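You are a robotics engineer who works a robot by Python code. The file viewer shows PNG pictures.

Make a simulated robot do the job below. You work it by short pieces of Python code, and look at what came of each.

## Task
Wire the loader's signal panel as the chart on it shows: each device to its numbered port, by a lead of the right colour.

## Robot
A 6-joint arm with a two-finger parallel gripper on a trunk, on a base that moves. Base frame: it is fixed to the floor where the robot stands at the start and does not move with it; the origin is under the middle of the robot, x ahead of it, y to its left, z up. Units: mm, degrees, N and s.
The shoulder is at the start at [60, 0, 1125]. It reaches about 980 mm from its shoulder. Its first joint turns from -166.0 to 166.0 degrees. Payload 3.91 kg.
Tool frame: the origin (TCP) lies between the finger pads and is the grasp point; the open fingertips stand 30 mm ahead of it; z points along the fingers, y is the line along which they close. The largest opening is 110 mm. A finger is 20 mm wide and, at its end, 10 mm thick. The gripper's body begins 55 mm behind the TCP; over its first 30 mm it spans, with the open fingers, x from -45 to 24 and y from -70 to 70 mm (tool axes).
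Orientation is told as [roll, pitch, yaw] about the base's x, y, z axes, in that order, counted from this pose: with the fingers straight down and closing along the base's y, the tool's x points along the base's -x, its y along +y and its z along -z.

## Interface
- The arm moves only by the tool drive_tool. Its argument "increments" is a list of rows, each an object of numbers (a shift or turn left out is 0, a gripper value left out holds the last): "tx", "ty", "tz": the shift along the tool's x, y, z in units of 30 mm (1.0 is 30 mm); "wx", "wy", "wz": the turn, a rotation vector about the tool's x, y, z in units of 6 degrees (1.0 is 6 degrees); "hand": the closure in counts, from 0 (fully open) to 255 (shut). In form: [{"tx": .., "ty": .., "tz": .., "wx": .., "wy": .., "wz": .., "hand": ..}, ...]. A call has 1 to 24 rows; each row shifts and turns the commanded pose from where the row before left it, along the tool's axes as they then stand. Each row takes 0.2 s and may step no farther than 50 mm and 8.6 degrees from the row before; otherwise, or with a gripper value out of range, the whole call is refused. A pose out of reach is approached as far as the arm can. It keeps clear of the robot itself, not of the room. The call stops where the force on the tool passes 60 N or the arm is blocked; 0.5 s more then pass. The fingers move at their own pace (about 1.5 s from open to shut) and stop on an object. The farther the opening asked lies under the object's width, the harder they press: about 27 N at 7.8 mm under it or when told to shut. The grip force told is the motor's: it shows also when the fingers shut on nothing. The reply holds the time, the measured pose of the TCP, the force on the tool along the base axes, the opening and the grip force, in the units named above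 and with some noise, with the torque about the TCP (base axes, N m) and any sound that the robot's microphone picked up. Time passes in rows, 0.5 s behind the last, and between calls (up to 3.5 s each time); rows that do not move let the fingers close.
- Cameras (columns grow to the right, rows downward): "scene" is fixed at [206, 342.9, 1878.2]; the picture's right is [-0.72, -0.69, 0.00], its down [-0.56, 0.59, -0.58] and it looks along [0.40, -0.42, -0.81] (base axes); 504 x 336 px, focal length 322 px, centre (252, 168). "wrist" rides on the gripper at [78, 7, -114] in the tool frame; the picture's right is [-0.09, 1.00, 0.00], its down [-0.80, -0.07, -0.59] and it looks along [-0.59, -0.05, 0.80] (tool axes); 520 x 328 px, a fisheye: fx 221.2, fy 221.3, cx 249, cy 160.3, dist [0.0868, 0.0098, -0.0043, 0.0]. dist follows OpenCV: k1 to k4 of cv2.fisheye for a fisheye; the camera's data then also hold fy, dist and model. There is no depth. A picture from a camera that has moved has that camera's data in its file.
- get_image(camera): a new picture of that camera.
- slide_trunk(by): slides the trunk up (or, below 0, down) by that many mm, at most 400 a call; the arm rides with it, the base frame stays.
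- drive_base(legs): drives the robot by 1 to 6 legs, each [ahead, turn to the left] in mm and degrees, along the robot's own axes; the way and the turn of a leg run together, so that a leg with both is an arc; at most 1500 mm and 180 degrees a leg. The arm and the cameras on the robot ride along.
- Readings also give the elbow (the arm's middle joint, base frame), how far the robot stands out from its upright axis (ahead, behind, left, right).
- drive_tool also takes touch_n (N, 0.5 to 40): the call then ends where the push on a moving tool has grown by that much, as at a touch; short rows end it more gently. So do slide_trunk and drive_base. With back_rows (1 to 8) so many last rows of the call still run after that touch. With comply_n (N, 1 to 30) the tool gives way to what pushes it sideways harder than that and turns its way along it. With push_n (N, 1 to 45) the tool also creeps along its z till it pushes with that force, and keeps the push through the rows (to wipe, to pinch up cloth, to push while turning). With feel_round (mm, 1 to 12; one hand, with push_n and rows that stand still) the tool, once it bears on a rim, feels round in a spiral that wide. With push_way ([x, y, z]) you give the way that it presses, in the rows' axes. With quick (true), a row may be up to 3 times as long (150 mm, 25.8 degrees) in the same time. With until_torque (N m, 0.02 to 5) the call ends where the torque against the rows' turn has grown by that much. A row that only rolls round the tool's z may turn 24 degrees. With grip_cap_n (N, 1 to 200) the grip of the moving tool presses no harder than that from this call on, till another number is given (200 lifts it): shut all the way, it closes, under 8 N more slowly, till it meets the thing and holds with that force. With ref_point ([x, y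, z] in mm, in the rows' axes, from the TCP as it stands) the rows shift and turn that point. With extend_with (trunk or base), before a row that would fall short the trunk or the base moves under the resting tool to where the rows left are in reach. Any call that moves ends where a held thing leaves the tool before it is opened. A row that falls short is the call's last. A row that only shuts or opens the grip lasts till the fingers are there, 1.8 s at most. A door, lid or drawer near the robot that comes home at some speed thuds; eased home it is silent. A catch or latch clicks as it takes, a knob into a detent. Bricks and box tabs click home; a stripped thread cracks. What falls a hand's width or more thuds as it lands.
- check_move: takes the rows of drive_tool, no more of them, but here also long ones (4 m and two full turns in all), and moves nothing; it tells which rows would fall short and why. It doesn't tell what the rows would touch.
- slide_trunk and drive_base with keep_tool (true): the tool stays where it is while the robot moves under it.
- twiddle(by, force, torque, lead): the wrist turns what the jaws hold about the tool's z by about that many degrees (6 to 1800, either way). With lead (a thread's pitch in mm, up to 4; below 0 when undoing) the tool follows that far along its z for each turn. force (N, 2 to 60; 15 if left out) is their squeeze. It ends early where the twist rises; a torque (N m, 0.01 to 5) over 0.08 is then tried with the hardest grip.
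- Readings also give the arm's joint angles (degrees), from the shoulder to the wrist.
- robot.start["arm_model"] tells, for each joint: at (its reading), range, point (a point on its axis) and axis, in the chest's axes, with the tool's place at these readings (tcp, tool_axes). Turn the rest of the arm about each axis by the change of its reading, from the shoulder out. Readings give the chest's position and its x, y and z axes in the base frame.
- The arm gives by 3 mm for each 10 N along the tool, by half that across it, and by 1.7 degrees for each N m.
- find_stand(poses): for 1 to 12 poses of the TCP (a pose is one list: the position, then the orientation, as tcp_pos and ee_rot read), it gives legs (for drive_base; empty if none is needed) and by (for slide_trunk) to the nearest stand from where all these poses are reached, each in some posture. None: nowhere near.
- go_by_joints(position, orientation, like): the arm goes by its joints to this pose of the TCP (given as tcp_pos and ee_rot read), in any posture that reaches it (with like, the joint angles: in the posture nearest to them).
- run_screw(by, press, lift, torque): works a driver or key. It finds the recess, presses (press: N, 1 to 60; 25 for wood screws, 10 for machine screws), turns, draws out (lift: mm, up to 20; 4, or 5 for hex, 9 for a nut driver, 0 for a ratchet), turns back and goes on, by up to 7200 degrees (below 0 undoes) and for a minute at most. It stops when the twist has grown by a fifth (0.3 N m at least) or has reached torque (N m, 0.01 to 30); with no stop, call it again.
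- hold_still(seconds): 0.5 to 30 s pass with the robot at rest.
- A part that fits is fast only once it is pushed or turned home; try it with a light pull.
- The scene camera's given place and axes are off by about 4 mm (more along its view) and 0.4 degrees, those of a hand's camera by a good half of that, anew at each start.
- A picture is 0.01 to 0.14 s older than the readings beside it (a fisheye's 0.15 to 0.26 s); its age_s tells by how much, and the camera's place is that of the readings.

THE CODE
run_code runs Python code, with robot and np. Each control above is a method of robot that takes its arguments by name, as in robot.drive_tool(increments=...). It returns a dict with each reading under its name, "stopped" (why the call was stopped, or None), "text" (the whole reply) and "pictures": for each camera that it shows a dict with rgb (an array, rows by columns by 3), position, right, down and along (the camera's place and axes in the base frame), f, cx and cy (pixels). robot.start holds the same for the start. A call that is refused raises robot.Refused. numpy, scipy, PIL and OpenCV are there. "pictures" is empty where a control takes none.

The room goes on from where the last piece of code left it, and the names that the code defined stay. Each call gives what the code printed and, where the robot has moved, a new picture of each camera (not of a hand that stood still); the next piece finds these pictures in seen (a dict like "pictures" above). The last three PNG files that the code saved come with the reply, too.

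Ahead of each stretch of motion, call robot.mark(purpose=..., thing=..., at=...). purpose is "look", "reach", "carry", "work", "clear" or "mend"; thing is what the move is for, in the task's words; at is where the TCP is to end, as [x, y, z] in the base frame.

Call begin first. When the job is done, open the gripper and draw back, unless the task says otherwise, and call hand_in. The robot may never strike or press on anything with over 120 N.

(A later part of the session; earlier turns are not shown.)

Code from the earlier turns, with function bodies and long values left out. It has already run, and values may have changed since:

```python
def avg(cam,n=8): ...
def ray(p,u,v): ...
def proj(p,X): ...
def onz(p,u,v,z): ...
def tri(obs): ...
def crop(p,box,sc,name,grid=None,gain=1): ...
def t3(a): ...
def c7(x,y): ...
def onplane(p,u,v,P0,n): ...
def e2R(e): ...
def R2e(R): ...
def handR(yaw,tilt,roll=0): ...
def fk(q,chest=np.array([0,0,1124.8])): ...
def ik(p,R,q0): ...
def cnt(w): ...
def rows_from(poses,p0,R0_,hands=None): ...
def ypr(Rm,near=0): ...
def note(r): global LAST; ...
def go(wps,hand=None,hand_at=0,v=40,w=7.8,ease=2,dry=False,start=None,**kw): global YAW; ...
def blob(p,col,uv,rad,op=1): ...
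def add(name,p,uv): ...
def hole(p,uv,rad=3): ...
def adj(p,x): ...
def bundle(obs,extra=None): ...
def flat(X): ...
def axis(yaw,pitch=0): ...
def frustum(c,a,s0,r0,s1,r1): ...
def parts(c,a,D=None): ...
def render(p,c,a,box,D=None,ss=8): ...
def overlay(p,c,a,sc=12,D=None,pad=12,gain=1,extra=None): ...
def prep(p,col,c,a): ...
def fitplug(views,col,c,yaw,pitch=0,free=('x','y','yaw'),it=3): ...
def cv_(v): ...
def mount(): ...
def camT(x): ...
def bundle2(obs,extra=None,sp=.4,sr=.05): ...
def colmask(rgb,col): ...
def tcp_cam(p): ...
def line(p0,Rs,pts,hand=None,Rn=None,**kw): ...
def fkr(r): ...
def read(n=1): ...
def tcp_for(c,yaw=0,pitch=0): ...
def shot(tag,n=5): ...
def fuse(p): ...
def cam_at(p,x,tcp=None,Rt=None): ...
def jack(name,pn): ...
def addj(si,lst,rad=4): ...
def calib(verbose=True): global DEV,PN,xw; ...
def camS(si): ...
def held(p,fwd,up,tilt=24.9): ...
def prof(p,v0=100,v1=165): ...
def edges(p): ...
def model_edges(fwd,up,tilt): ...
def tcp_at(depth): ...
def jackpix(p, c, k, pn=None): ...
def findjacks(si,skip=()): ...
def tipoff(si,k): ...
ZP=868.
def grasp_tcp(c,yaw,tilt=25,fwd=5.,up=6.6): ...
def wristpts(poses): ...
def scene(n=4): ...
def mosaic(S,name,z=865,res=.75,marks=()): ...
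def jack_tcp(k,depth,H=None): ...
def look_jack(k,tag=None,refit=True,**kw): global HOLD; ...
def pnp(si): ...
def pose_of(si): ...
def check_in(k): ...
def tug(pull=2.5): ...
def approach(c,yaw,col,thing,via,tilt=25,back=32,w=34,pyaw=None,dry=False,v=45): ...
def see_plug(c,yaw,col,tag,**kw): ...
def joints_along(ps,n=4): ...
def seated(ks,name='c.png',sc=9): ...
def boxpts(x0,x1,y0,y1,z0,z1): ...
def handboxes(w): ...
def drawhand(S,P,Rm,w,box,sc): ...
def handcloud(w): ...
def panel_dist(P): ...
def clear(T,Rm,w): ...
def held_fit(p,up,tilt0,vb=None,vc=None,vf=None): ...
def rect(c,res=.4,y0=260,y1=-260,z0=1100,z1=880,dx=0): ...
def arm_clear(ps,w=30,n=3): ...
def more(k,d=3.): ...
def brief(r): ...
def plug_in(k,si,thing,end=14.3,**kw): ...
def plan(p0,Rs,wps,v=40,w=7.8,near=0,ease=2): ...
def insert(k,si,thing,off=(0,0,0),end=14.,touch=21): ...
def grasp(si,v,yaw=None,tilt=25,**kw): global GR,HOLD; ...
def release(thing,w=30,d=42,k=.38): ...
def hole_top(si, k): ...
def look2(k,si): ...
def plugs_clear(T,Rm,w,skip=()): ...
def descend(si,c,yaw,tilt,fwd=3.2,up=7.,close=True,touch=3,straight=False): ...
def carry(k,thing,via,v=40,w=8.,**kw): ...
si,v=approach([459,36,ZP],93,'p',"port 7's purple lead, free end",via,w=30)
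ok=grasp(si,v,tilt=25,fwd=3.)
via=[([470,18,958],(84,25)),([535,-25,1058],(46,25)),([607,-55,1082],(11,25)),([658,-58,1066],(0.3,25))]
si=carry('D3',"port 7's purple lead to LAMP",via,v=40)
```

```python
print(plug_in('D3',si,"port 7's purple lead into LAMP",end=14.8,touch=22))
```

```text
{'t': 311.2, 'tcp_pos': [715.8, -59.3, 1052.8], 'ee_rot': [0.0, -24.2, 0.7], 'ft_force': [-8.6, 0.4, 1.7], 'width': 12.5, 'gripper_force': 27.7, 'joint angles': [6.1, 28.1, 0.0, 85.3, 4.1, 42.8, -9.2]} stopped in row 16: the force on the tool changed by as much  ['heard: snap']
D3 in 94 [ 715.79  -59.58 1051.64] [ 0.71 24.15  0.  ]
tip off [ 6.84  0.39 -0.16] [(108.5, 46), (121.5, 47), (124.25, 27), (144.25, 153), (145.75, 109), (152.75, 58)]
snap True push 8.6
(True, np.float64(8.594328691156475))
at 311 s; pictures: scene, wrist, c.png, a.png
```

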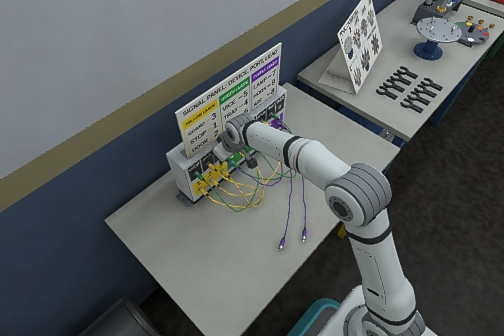

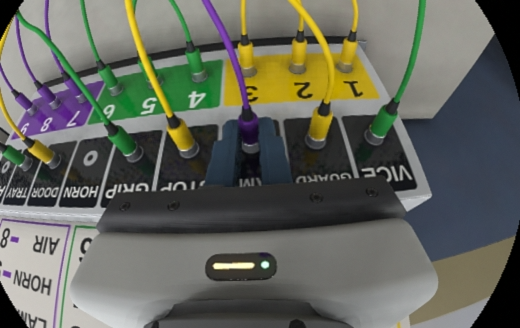

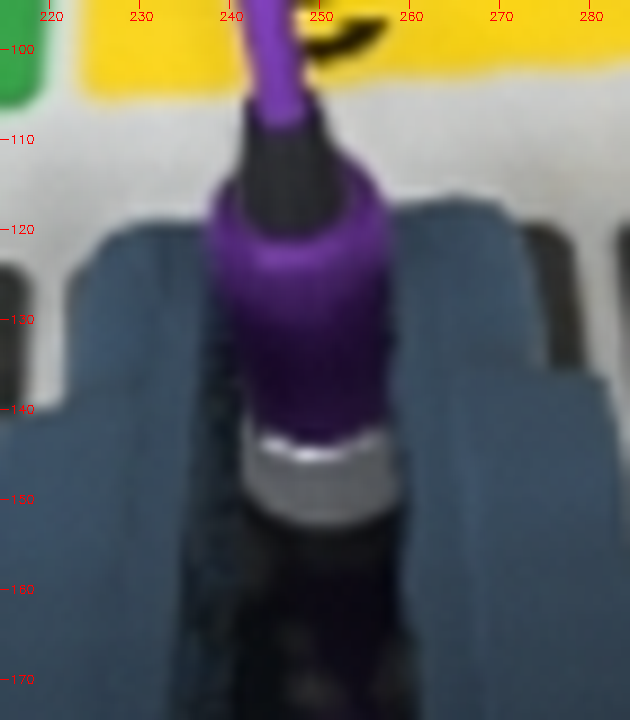

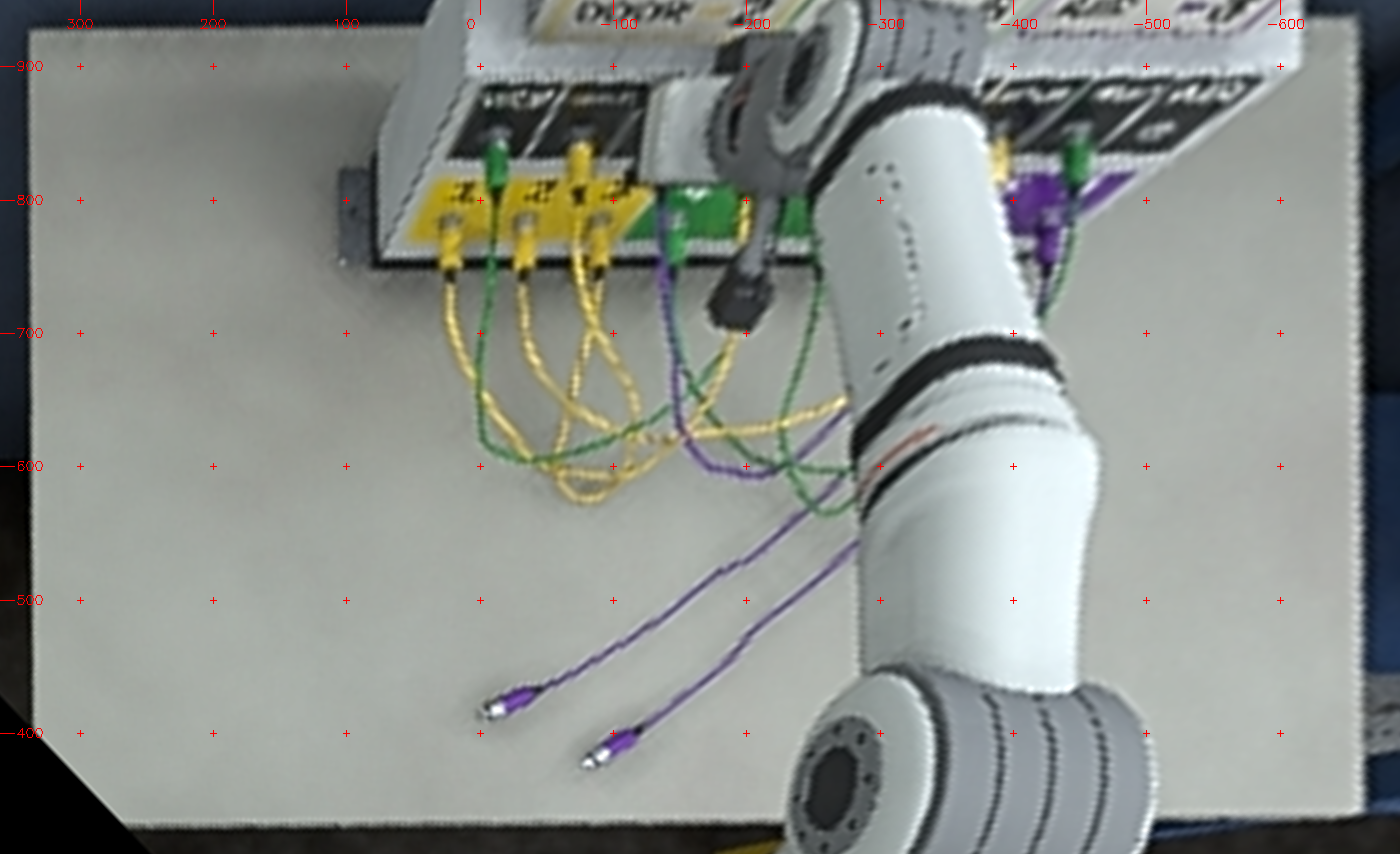

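```python
release("port 7's purple lead in LAMP")
seated(['D3','D4'])
mosaic(scene(),'a.png')
for c,yw in [([424,-28,ZP],114),([389,-103,ZP],121)]:
    via=[([625,-60,1100],(13,25)),([500,-60 if c[1]>-50 else -100,1050],(62,25))]
    ps=approach(c,yw,'p',"x",via,w=30,dry=True)
    joints_along(ps,4)
    print(min(clear(p,Rm,30)[0] for p,Rm in ps), min(plugs_clear(p,Rm,30) for p,Rm in ps))
```

```text
{'t': 313.4, 'tcp_pos': [698.5, -61.8, 1088.6], 'ee_rot': [-0.1, -24.6, 0.8], 'ft_force': [0.2, -0.1, 0.4], 'width': 30.4, 'gripper_force': 0.2, 'joint angles': [6.5, 23.6, 0.0, 86.3, 4.2, 45.6, -9.5]}  []
seated 95 [ 697.62  -61.98 1090.55] [ 0.74 24.67 -0.04]
18 rows every row is in reach
0 [ 683.09  -61.7  1093.19] [  6.99  21.53   0.    89.16   5.76  45.02 -13.05] 0.0
4 [ 563.99  -60.   1089.51] [ 13.79   8.33   0.   108.22  23.98  47.97 -59.34] 0.0
8 [ 495.43  -59.95 1045.98] [  19.14    8.1     0.    115.87   30.06   57.03 -100.65] 0.0
12 [447.56 -53.45 971.82] [  19.25   14.39    0.    121.02   26.04   59.23 -133.17] 0.0
16 [432.9  -47.88 922.27] [  17.3    20.09    0.    122.56   22.4    56.54 -146.82] 0.0
17 [432.84 -47.85 922.01] [  17.29   20.12    0.    122.56   22.38   56.52 -146.88] 0.0
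39.1 (np.float64(31.1), 'D3')
19 rows every row is in reach
0 [ 683.25  -61.41 1093.16] [  6.95  21.55   0.    89.14   5.73  45.02 -12.97] 0.0
4 [ 566.33  -71.   1089.54] [ 15.04   8.95   0.   107.41  24.18  48.47 -60.26] 0.0
8 [ 495.87 -101.03 1047.15] [  24.21    9.92    0.    113.3    29.36   59.51 -103.97] 0.0
12 [ 435.46 -115.6   984.96] [  27.62   14.63    0.    118.1    22.91   63.88 -137.4 ] 0.0
16 [ 400.94 -121.55  923.66] [  27.02   20.41    0.    121.69   15.2    60.24 -157.6 ] 0.0
18 [ 400.19 -121.63  922.01] [  26.98   20.58    0.    121.78   14.99   60.08 -158.05] 0.0
39.0 (np.float64(31.1), 'D3')
at 313 s; pictures: scene, wrist, c.png, a.png
```

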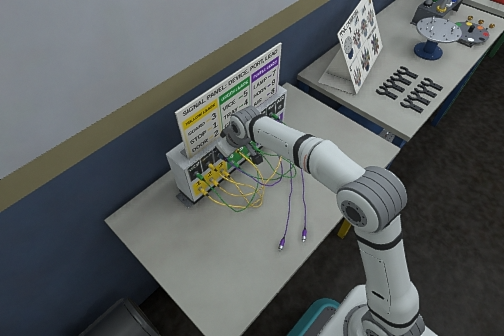

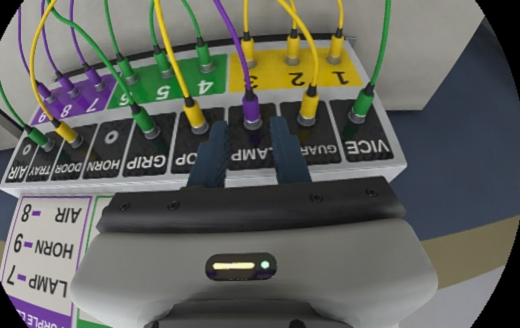

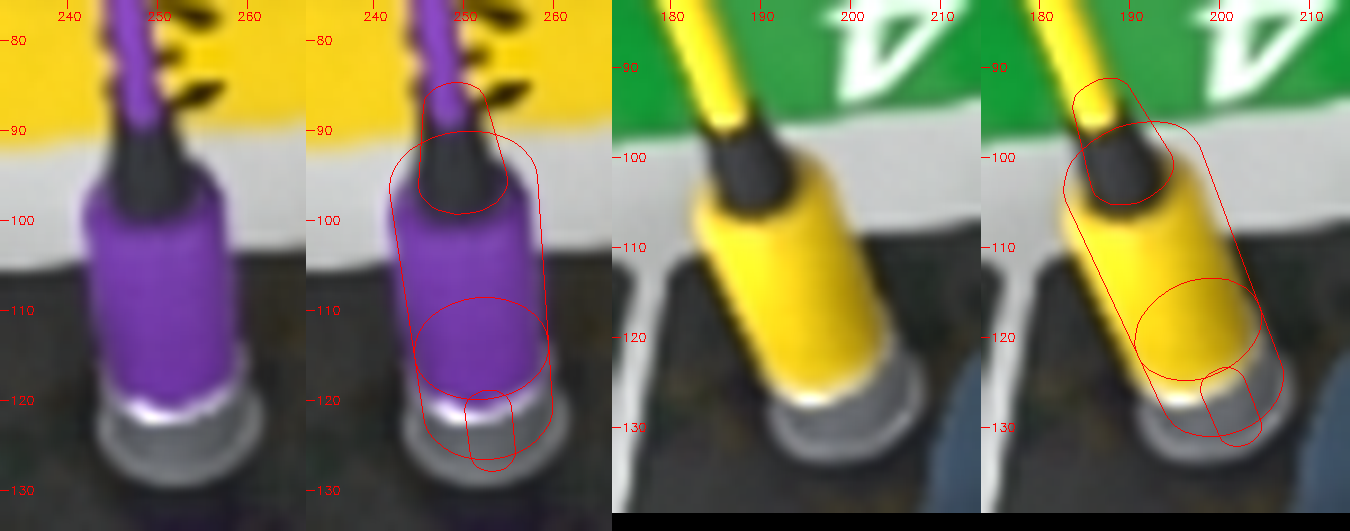

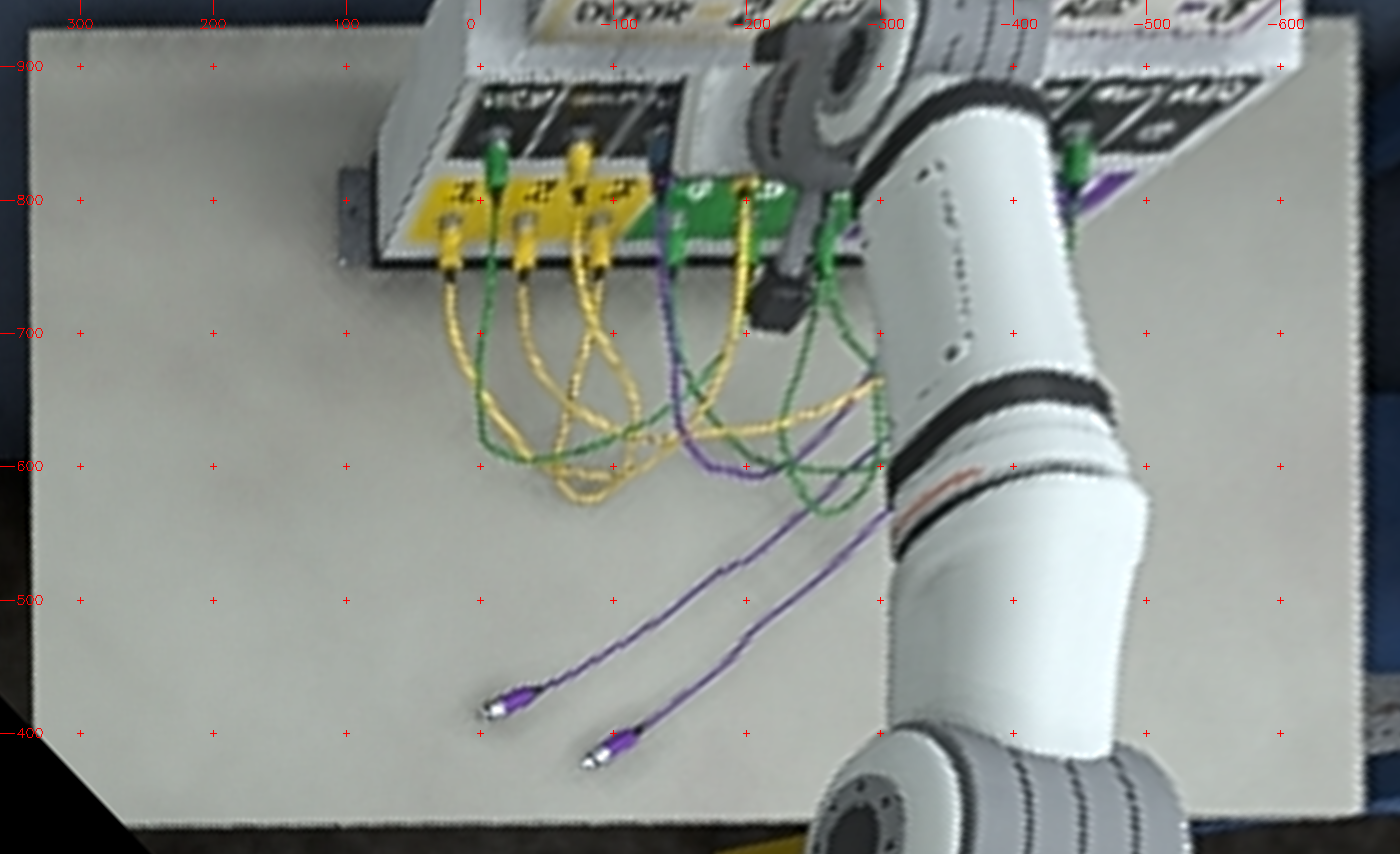

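```python
via=[([625,-62,1100],(13,25)),([500,-100,1050],(62,25))]
si,v=approach([389,-103,ZP],121,'p',"port 9's purple lead, free end",via,w=30)
```

```text
19 rows every row is in reach
{'t': 317.4, 'tcp_pos': [401.9, -119.4, 919.2], 'ee_rot': [-0.4, -25.0, 121.2], 'ft_force': [0.8, 0.2, -0.7], 'width': 30.4, 'gripper_force': 0.0, 'joint angles': [26.8, 20.7, 0.0, 121.9, 15.5, 59.7, -158.4]}  []
port 9's purple lead, free end 96 [ 401.44 -119.71  920.2 ] [121.18  25.03  -0.45]
{'x': 390.64, 'y': -104.64, 'z': 868.0, 'yaw': 123.4, 'pitch': 0.0, 'L': 24.0, 'r': 7.0, 'rms': 0.21}
at 317 s; pictures: scene, wrist, a.png, b.png
```

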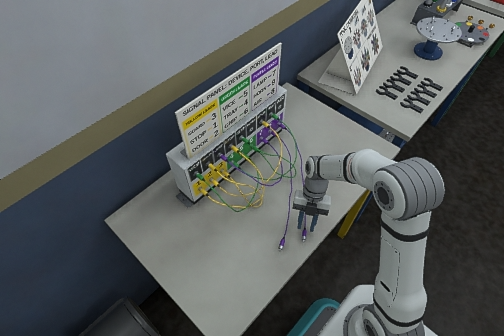

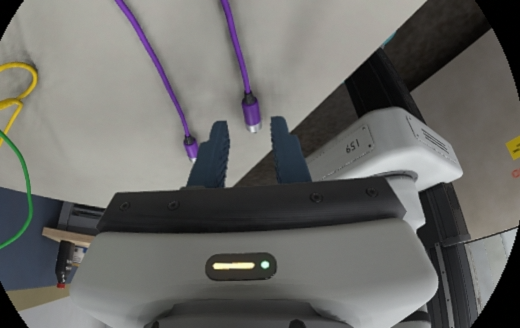

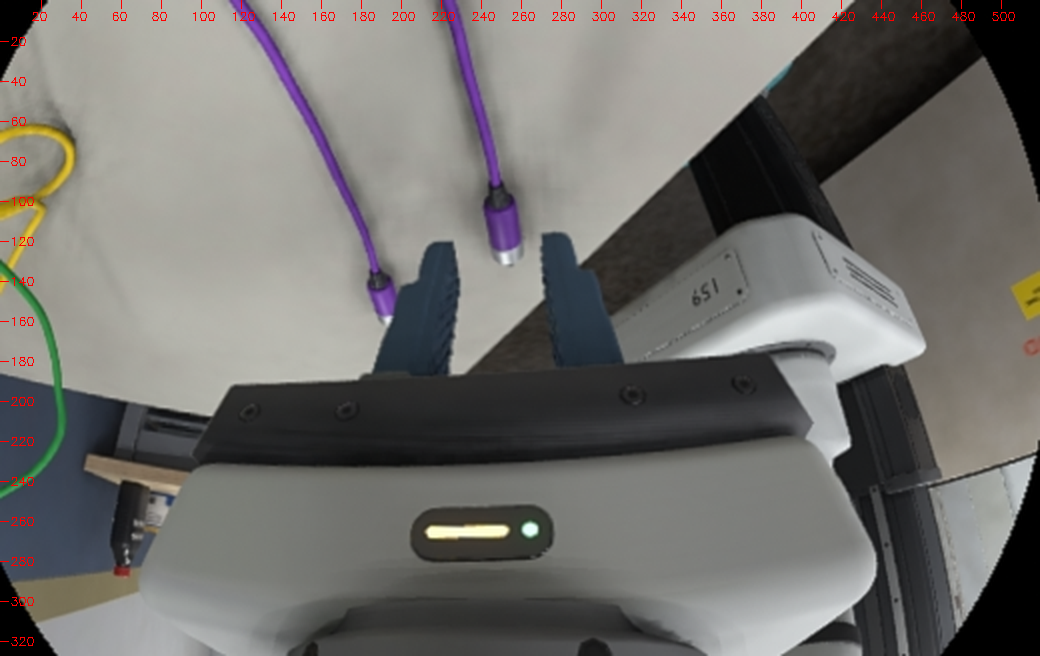

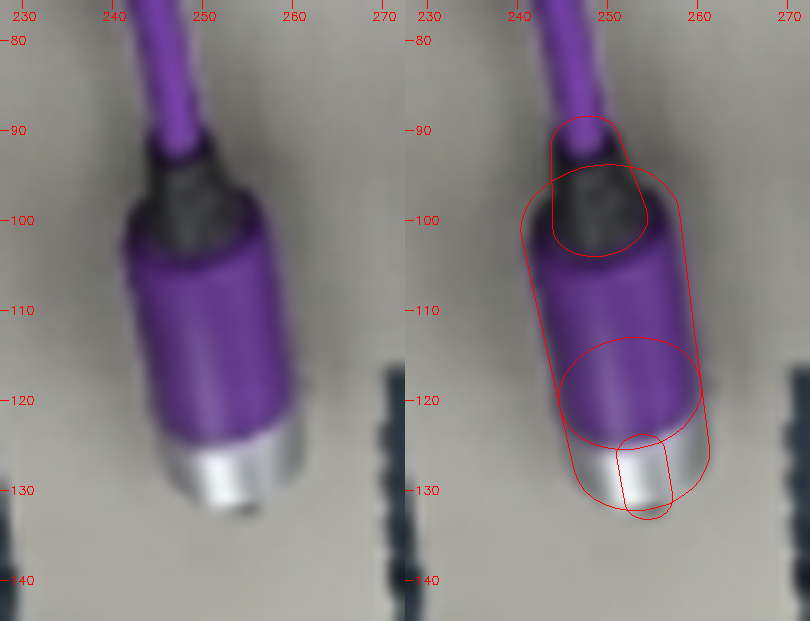

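```python
ok=grasp(si,v,tilt=25,fwd=3.); print(ok)
```

```text
{'t': 320.0, 'tcp_pos': [393.3, -110.0, 892.1], 'ee_rot': [0.5, -24.9, 123.1], 'ft_force': [-0.3, 0.1, 0.2], 'width': 30.4, 'gripper_force': 0.1, 'joint angles': [25.4, 23.0, 0.0, 124.3, 15.0, 55.4, -159.6]} stopped in row 10: the force on the tool changed by as much  []
target [ 394.06 -109.82  892.61] at [ 392.99 -110.4   892.79] lowest corner 861.24
{'t': 320.9, 'tcp_pos': [393.4, -110.1, 892.0], 'ee_rot': [0.5, -24.9, 123.1], 'ft_force': [0.1, 0.4, 0.9], 'width': 12.4, 'gripper_force': 26.8, 'joint angles': [25.4, 23.0, 0.0, 124.3, 15.0, 55.4, -159.6]}  []
closed 97 [ 393.42 -109.97  892.43] [123.09  24.88   0.48]
[(108.5, 64), (110.5, 17), (121.75, 19), (144.5, 135), (151.5, 76)]
True
at 321 s; pictures: scene, wrist, c.png
```

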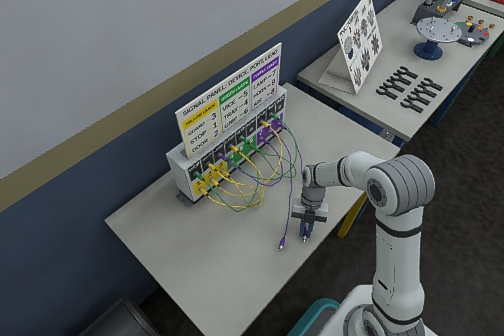

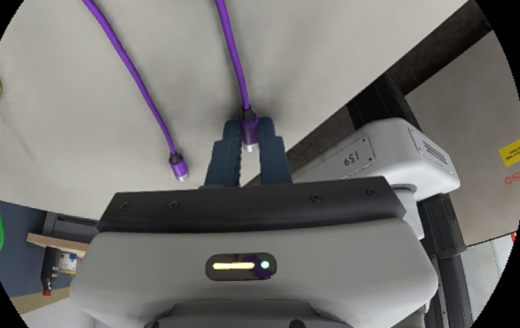

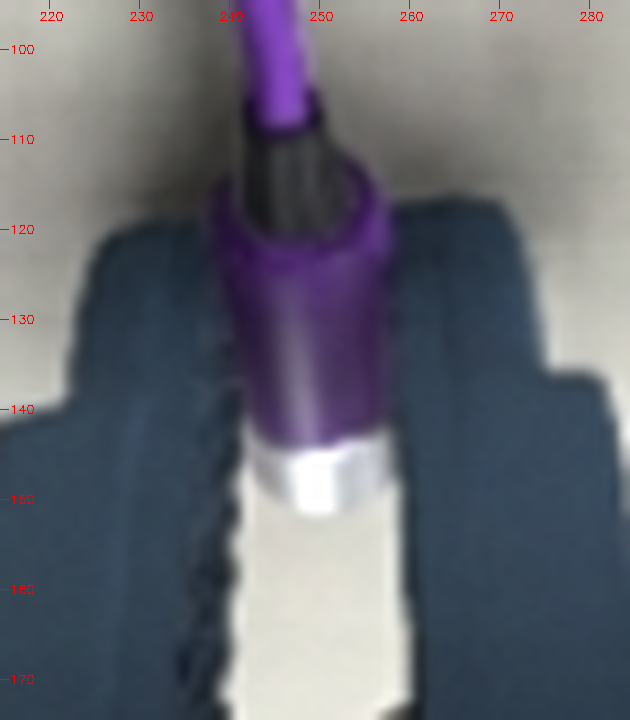

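```python
via=[([412,-128,955],(111,25)),([500,-172,1050],(65,25)),([600,-208,1082],(18,25)),([658,-215,1066],(0.3,25))]
si=carry('D6',"port 9's purple lead to HORN",via,v=40)
mosaic(scene(),'c.png')
```

```text
21 rows every row is in reach
min clearance 39.2 (np.float64(24.2), 'D5')
{'t': 325.4, 'tcp_pos': [685.3, -213.0, 1052.7], 'ee_rot': [0.0, -25.0, 0.5], 'ft_force': [-0.1, 0.4, -0.1], 'width': 12.4, 'gripper_force': 26.7, 'joint angles': [21.7, 28.7, 0.0, 84.4, 13.1, 44.4, -29.8]}  []
D6 pre 98 [ 685.33 -214.02 1053.39] [ 0.51 25.01 -0.05]
pnp [ 0.66 -0.53 -1.51  0.02  0.01  0.01] max res px 0.07
pnp [ 0.66 -0.53 -1.51  0.02  0.01  0.01] max res px 0.07
jacks ['D6', 'D9']
[(108.25, 42), (121.5, 54), (123.75, 28), (144.0, 92), (145.75, 82), (151.5, 64), (154.75, 95), (159.25, 91)]
edges 121.5 144.0 151.5 model [121.44 144.48 151.34] fwd,tilt [ 3.22 24.8 ]
tip off [-24.59   1.84   0.59]
hole [251.28 162.32   3.5 ] predicted [251.2 162.4] rms 0.06443933188169028
pnp [ 0.71 -0.55 -1.47  0.04  0.01  0.01] max res px 0.07
tip off [-24.54   1.82   0.62]
at 326 s; pictures: scene, wrist, a.png, b.png, c.png
```

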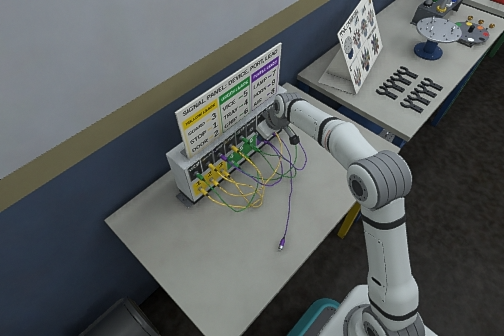

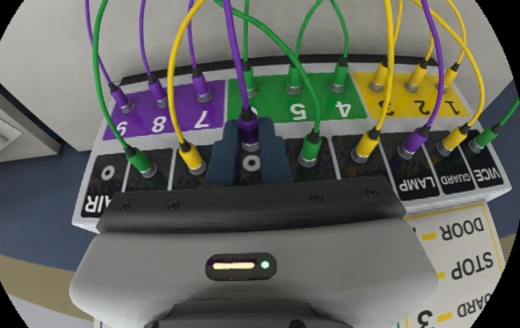

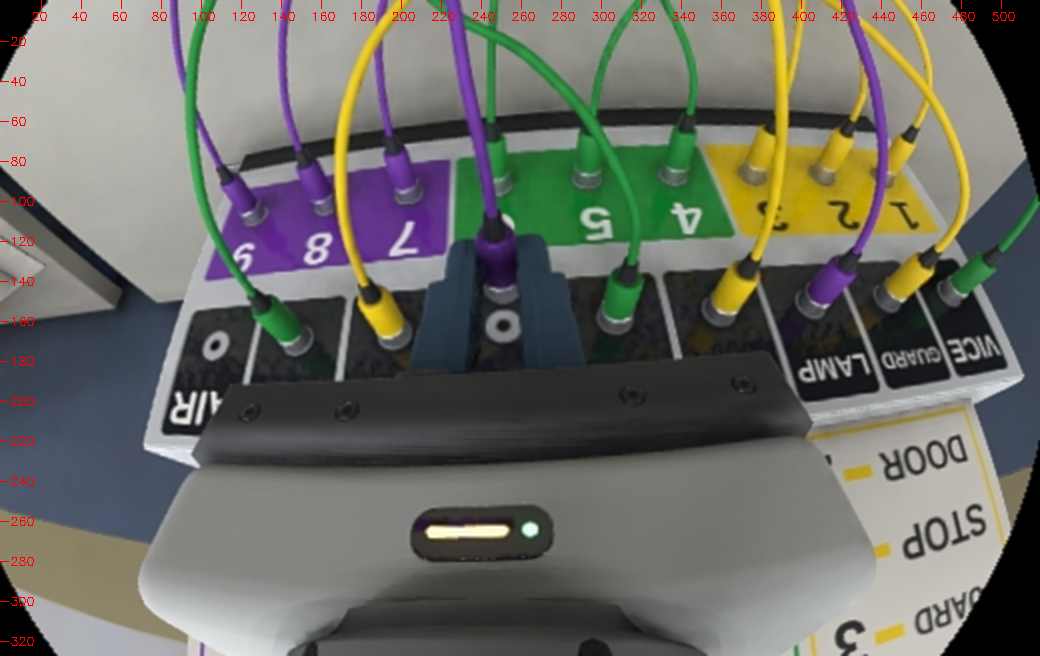

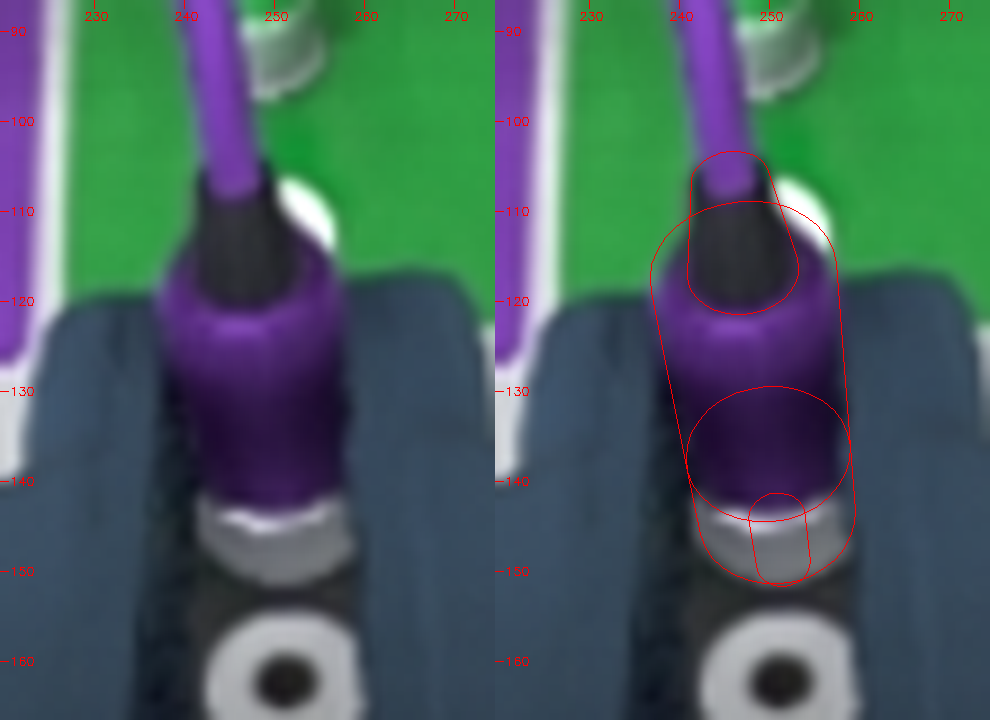

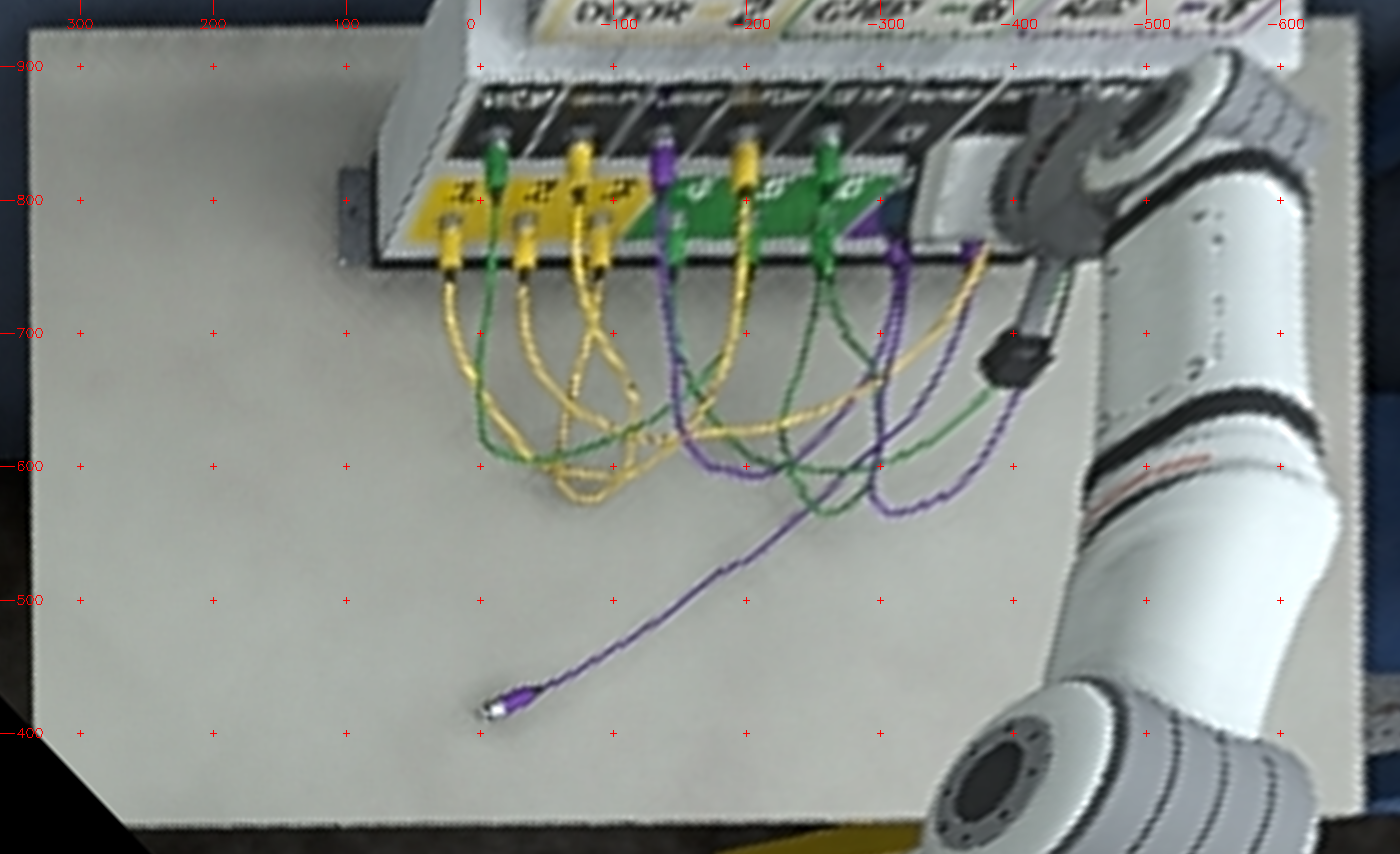

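```python
print(plug_in('D6',si,"port 9's purple lead into HORN",end=14.8,touch=22))
```

```text
{'t': 329.4, 'tcp_pos': [718.2, -216.2, 1050.9], 'ee_rot': [0.3, -24.0, 0.8], 'ft_force': [-18.1, 1.2, -0.9], 'width': 12.4, 'gripper_force': 27.2, 'joint angles': [20.7, 34.1, 0.0, 75.2, 11.7, 49.1, -27.6]}  ['heard: snap']
D6 in 99 [ 718.58 -216.39 1051.36] [ 0.83 23.9   0.29]
tip off [ 7.51  0.4  -0.63] [(108.5, 45), (121.5, 52), (124.25, 28), (144.0, 63), (145.75, 43), (152.5, 52)]
snap True push 18.1
(True, np.float64(18.0835875471146))
at 329 s; pictures: scene, wrist, c.png, a.png
```

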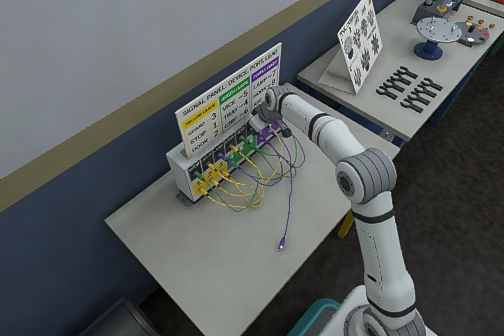

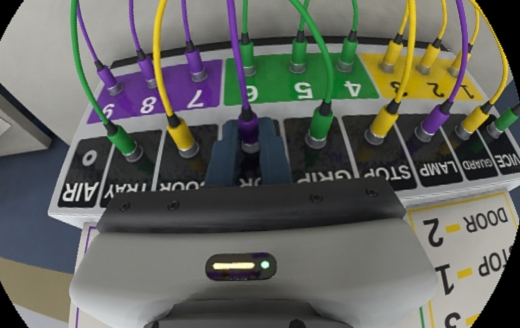

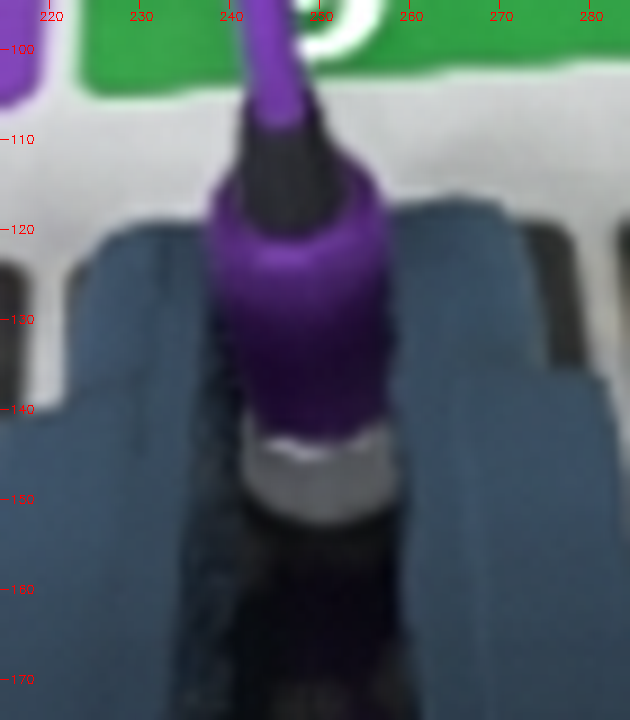

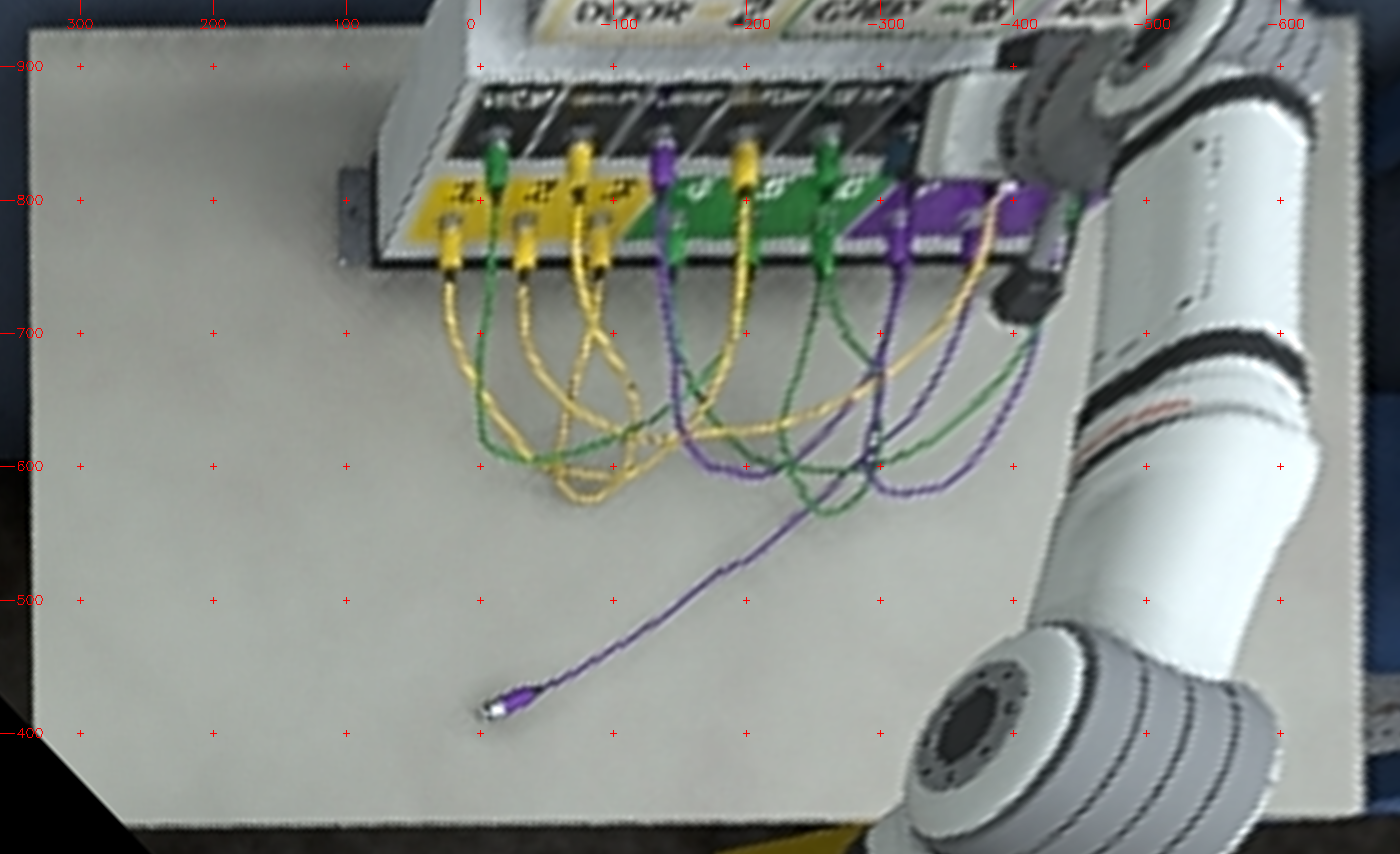

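```python
release("port 9's purple lead in HORN")
seated(['D6','D7'])
via=[([625,-185,1100],(14,25)),([505,-105,1050],(62,25))]
ps=approach([424,-28,ZP],115,'p',"x",via,w=30,dry=True)
joints_along(ps,4)
print(min(clear(p,Rm,30)[0] for p,Rm in ps), min(plugs_clear(p,Rm,30) for p,Rm in ps))
```

```text
{'t': 331.3, 'tcp_pos': [701.1, -217.1, 1089.3], 'ee_rot': [0.2, -25.0, 0.8], 'ft_force': [0.0, 0.1, -0.2], 'width': 30.4, 'gripper_force': 0.0, 'joint angles': [21.5, 29.6, 0.0, 76.9, 12.1, 50.9, -28.2]}  []
seated 100 [ 701.36 -216.13 1089.81] [ 0.85 24.95  0.17]
18 rows every row is in reach
0 [ 687.64 -210.63 1092.07] [ 21.71  27.49   0.    79.89  13.32  50.47 -31.09] 0.0
4 [ 569.07 -151.84 1090.01] [ 24.38  12.9    0.   101.86  25.82  53.54 -69.35] 0.0
8 [ 499.81 -101.13 1045.52] [  24.02   10.58    0.    112.44   29.21   59.98 -104.49] 0.0
12 [449.6  -62.48 971.42] [  20.23   14.98    0.    119.93   25.33   60.21 -134.2 ] 0.0
16 [433.25 -47.76 922.27] [  17.13   20.07    0.    122.25   21.97   57.03 -147.23] 0.0
17 [433.18 -47.7  922.01] [  17.12   20.1     0.    122.26   21.95   57.01 -147.29] 0.0
36.3 (np.float64(28.5), 'D6')
at 331 s; pictures: scene, wrist, c.png
```

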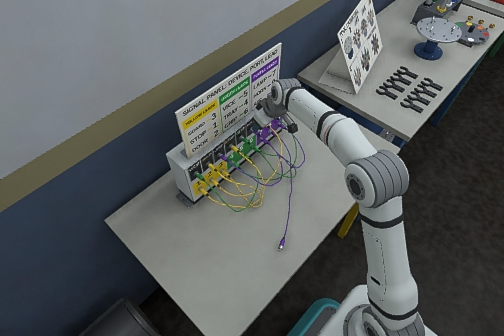

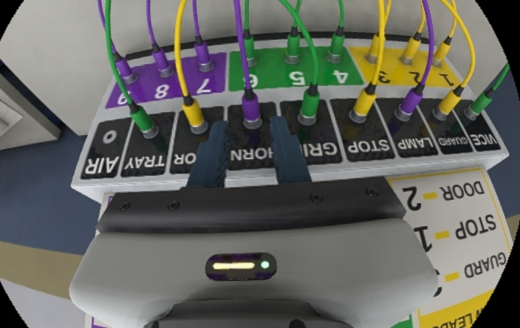

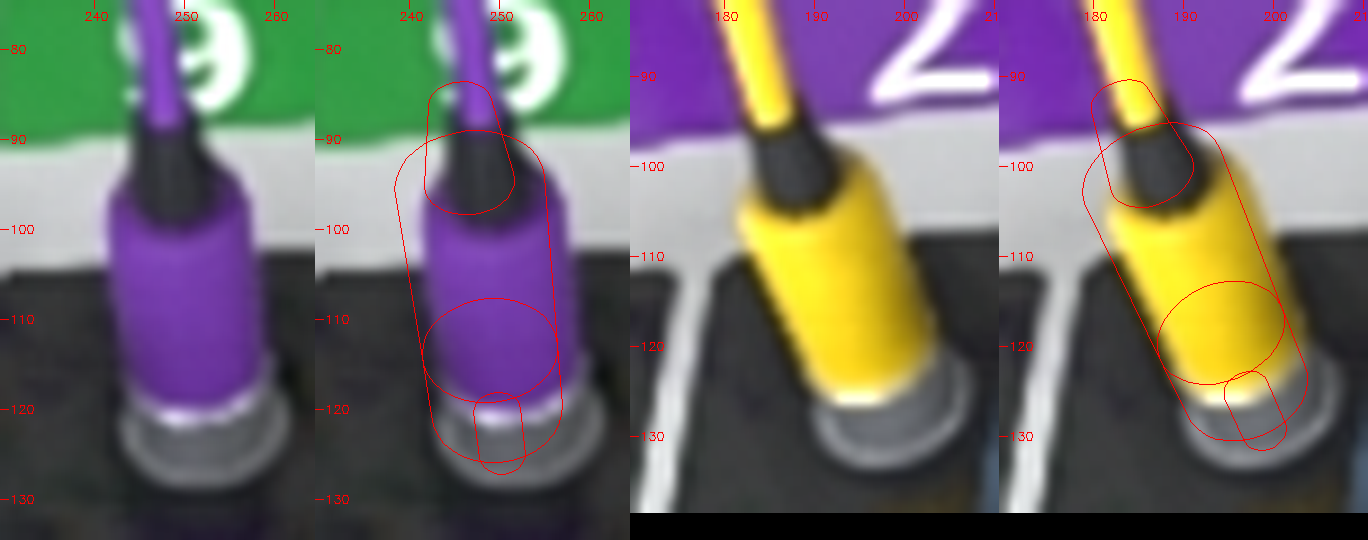

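```python
si,v=approach([424,-29,ZP],115,'p',"port 8's purple lead, free end",via,w=30)
```

```text
18 rows every row is in reach
{'t': 335.1, 'tcp_pos': [430.9, -50.7, 922.0], 'ee_rot': [0.1, -25.2, 115.1], 'ft_force': [0.4, 0.2, -1.2], 'width': 30.4, 'gripper_force': 0.1, 'joint angles': [17.6, 20.1, 0.0, 122.3, 21.8, 57.3, -147.8]}  []
port 8's purple lead, free end 101 [431.9  -49.58 922.22] [115.12  25.23   0.09]
{'x': 424.28, 'y': -26.52, 'z': 868.0, 'yaw': 114.38, 'pitch': 0.0, 'L': 24.0, 'r': 7.0, 'rms': 0.21}
at 335 s; pictures: scene, wrist, a.png, b.png
```

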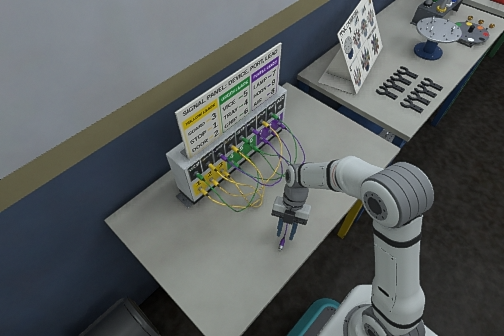

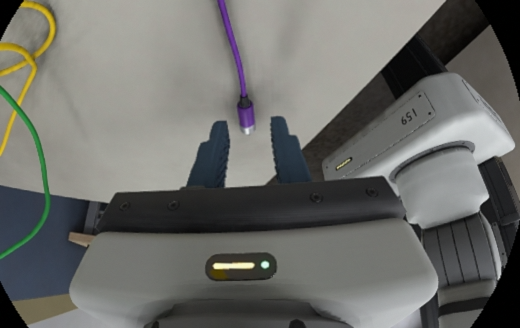

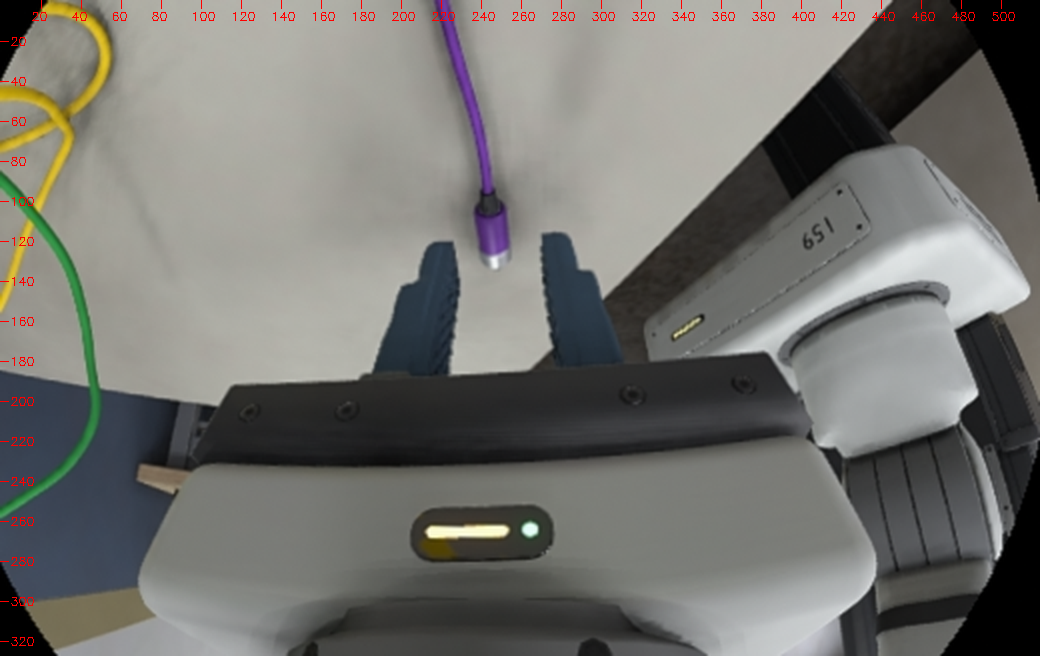

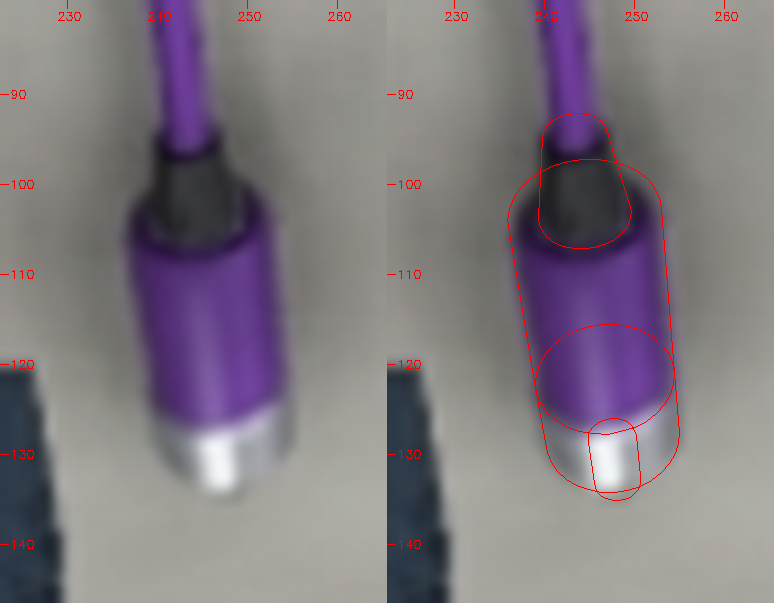

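```python
ok=grasp(si,v,tilt=25,fwd=3.); print(ok)
```

```text
{'t': 338.4, 'tcp_pos': [426.9, -32.7, 891.2], 'ee_rot': [0.0, -24.7, 114.6], 'ft_force': [1.0, -0.5, 0.9], 'width': 30.4, 'gripper_force': 0.0, 'joint angles': [15.4, 22.5, 0.0, 125.3, 24.3, 51.4, -148.4]} stopped in row 12: the force on the tool changed by as much  []
target [426.84 -32.17 892.61] at [426.81 -31.58 891.15] lowest corner 859.6
{'t': 339.3, 'tcp_pos': [427.0, -32.8, 891.2], 'ee_rot': [0.0, -24.7, 114.6], 'ft_force': [0.7, 1.4, 0.5], 'width': 12.3, 'gripper_force': 26.7, 'joint angles': [15.4, 22.5, 0.0, 125.2, 24.3, 51.4, -148.4]}  []
closed 102 [427.21 -31.84 891.59] [114.56  24.77   0.01]
[(109.5, 53), (111.75, 21), (122.25, 13), (123.5, 12), (145.25, 98), (152.0, 56)]
True
at 339 s; pictures: scene, wrist, c.png
```

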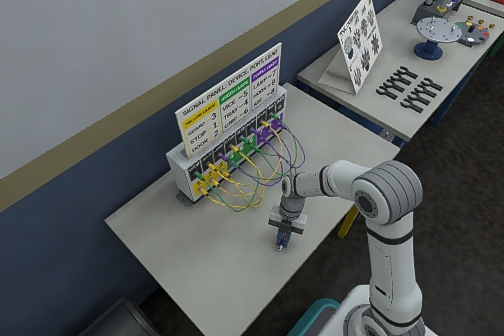

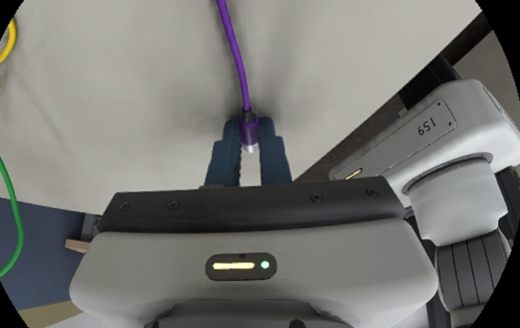

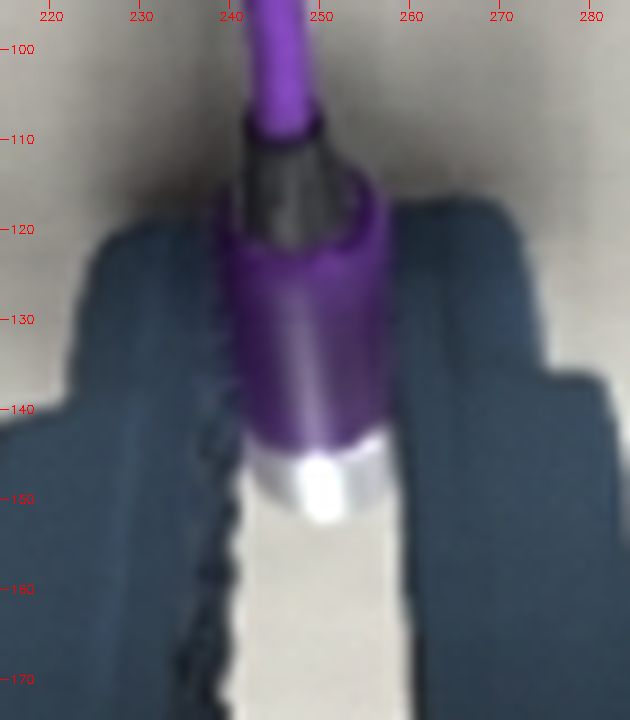

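```python
via=[([438,-72,952],(103,25)),([500,-230,1040],(60,25)),([595,-355,1076],(16,25)),([658,-371,1065],(0.3,25))]
si=carry('D9',"port 8's purple lead to AIR",via,v=40)
mosaic(scene(),'c.png')
```

```text
20 rows every row is in reach
min clearance 39.1 (np.float64(24.2), 'D8')
{'t': 343.7, 'tcp_pos': [685.0, -373.8, 1053.4], 'ee_rot': [0.1, -24.9, 0.2], 'ft_force': [-0.3, 0.6, -0.6], 'width': 12.3, 'gripper_force': 27.0, 'joint angles': [34.7, 40.4, 0.0, 64.0, 17.0, 56.0, -42.0]}  []
D9 pre 103 [ 685.78 -372.22 1053.97] [ 0.19 24.9   0.1 ]
jacks []
[(108.5, 49), (122.25, 25), (144.25, 140), (145.75, 68), (151.75, 70), (154.25, 73), (159.0, 42), (163.5, 40)]
edges 122.25 144.25 151.75 model [122.15 144.86 151.6 ] fwd,tilt [ 3.83 25.24]
tip off [-26.21   0.61   2.38]
hole [254.66 161.09   3.47] predicted [252.69 161.57] rms 0.051609466400151245
pnp [ 0.13 -1.85  0.29 -0.   -0.   -0.01] max res px 0.03
tip off [-26.08  -1.25   2.67]
at 344 s; pictures: scene, wrist, a.png, b.png, c.png
```

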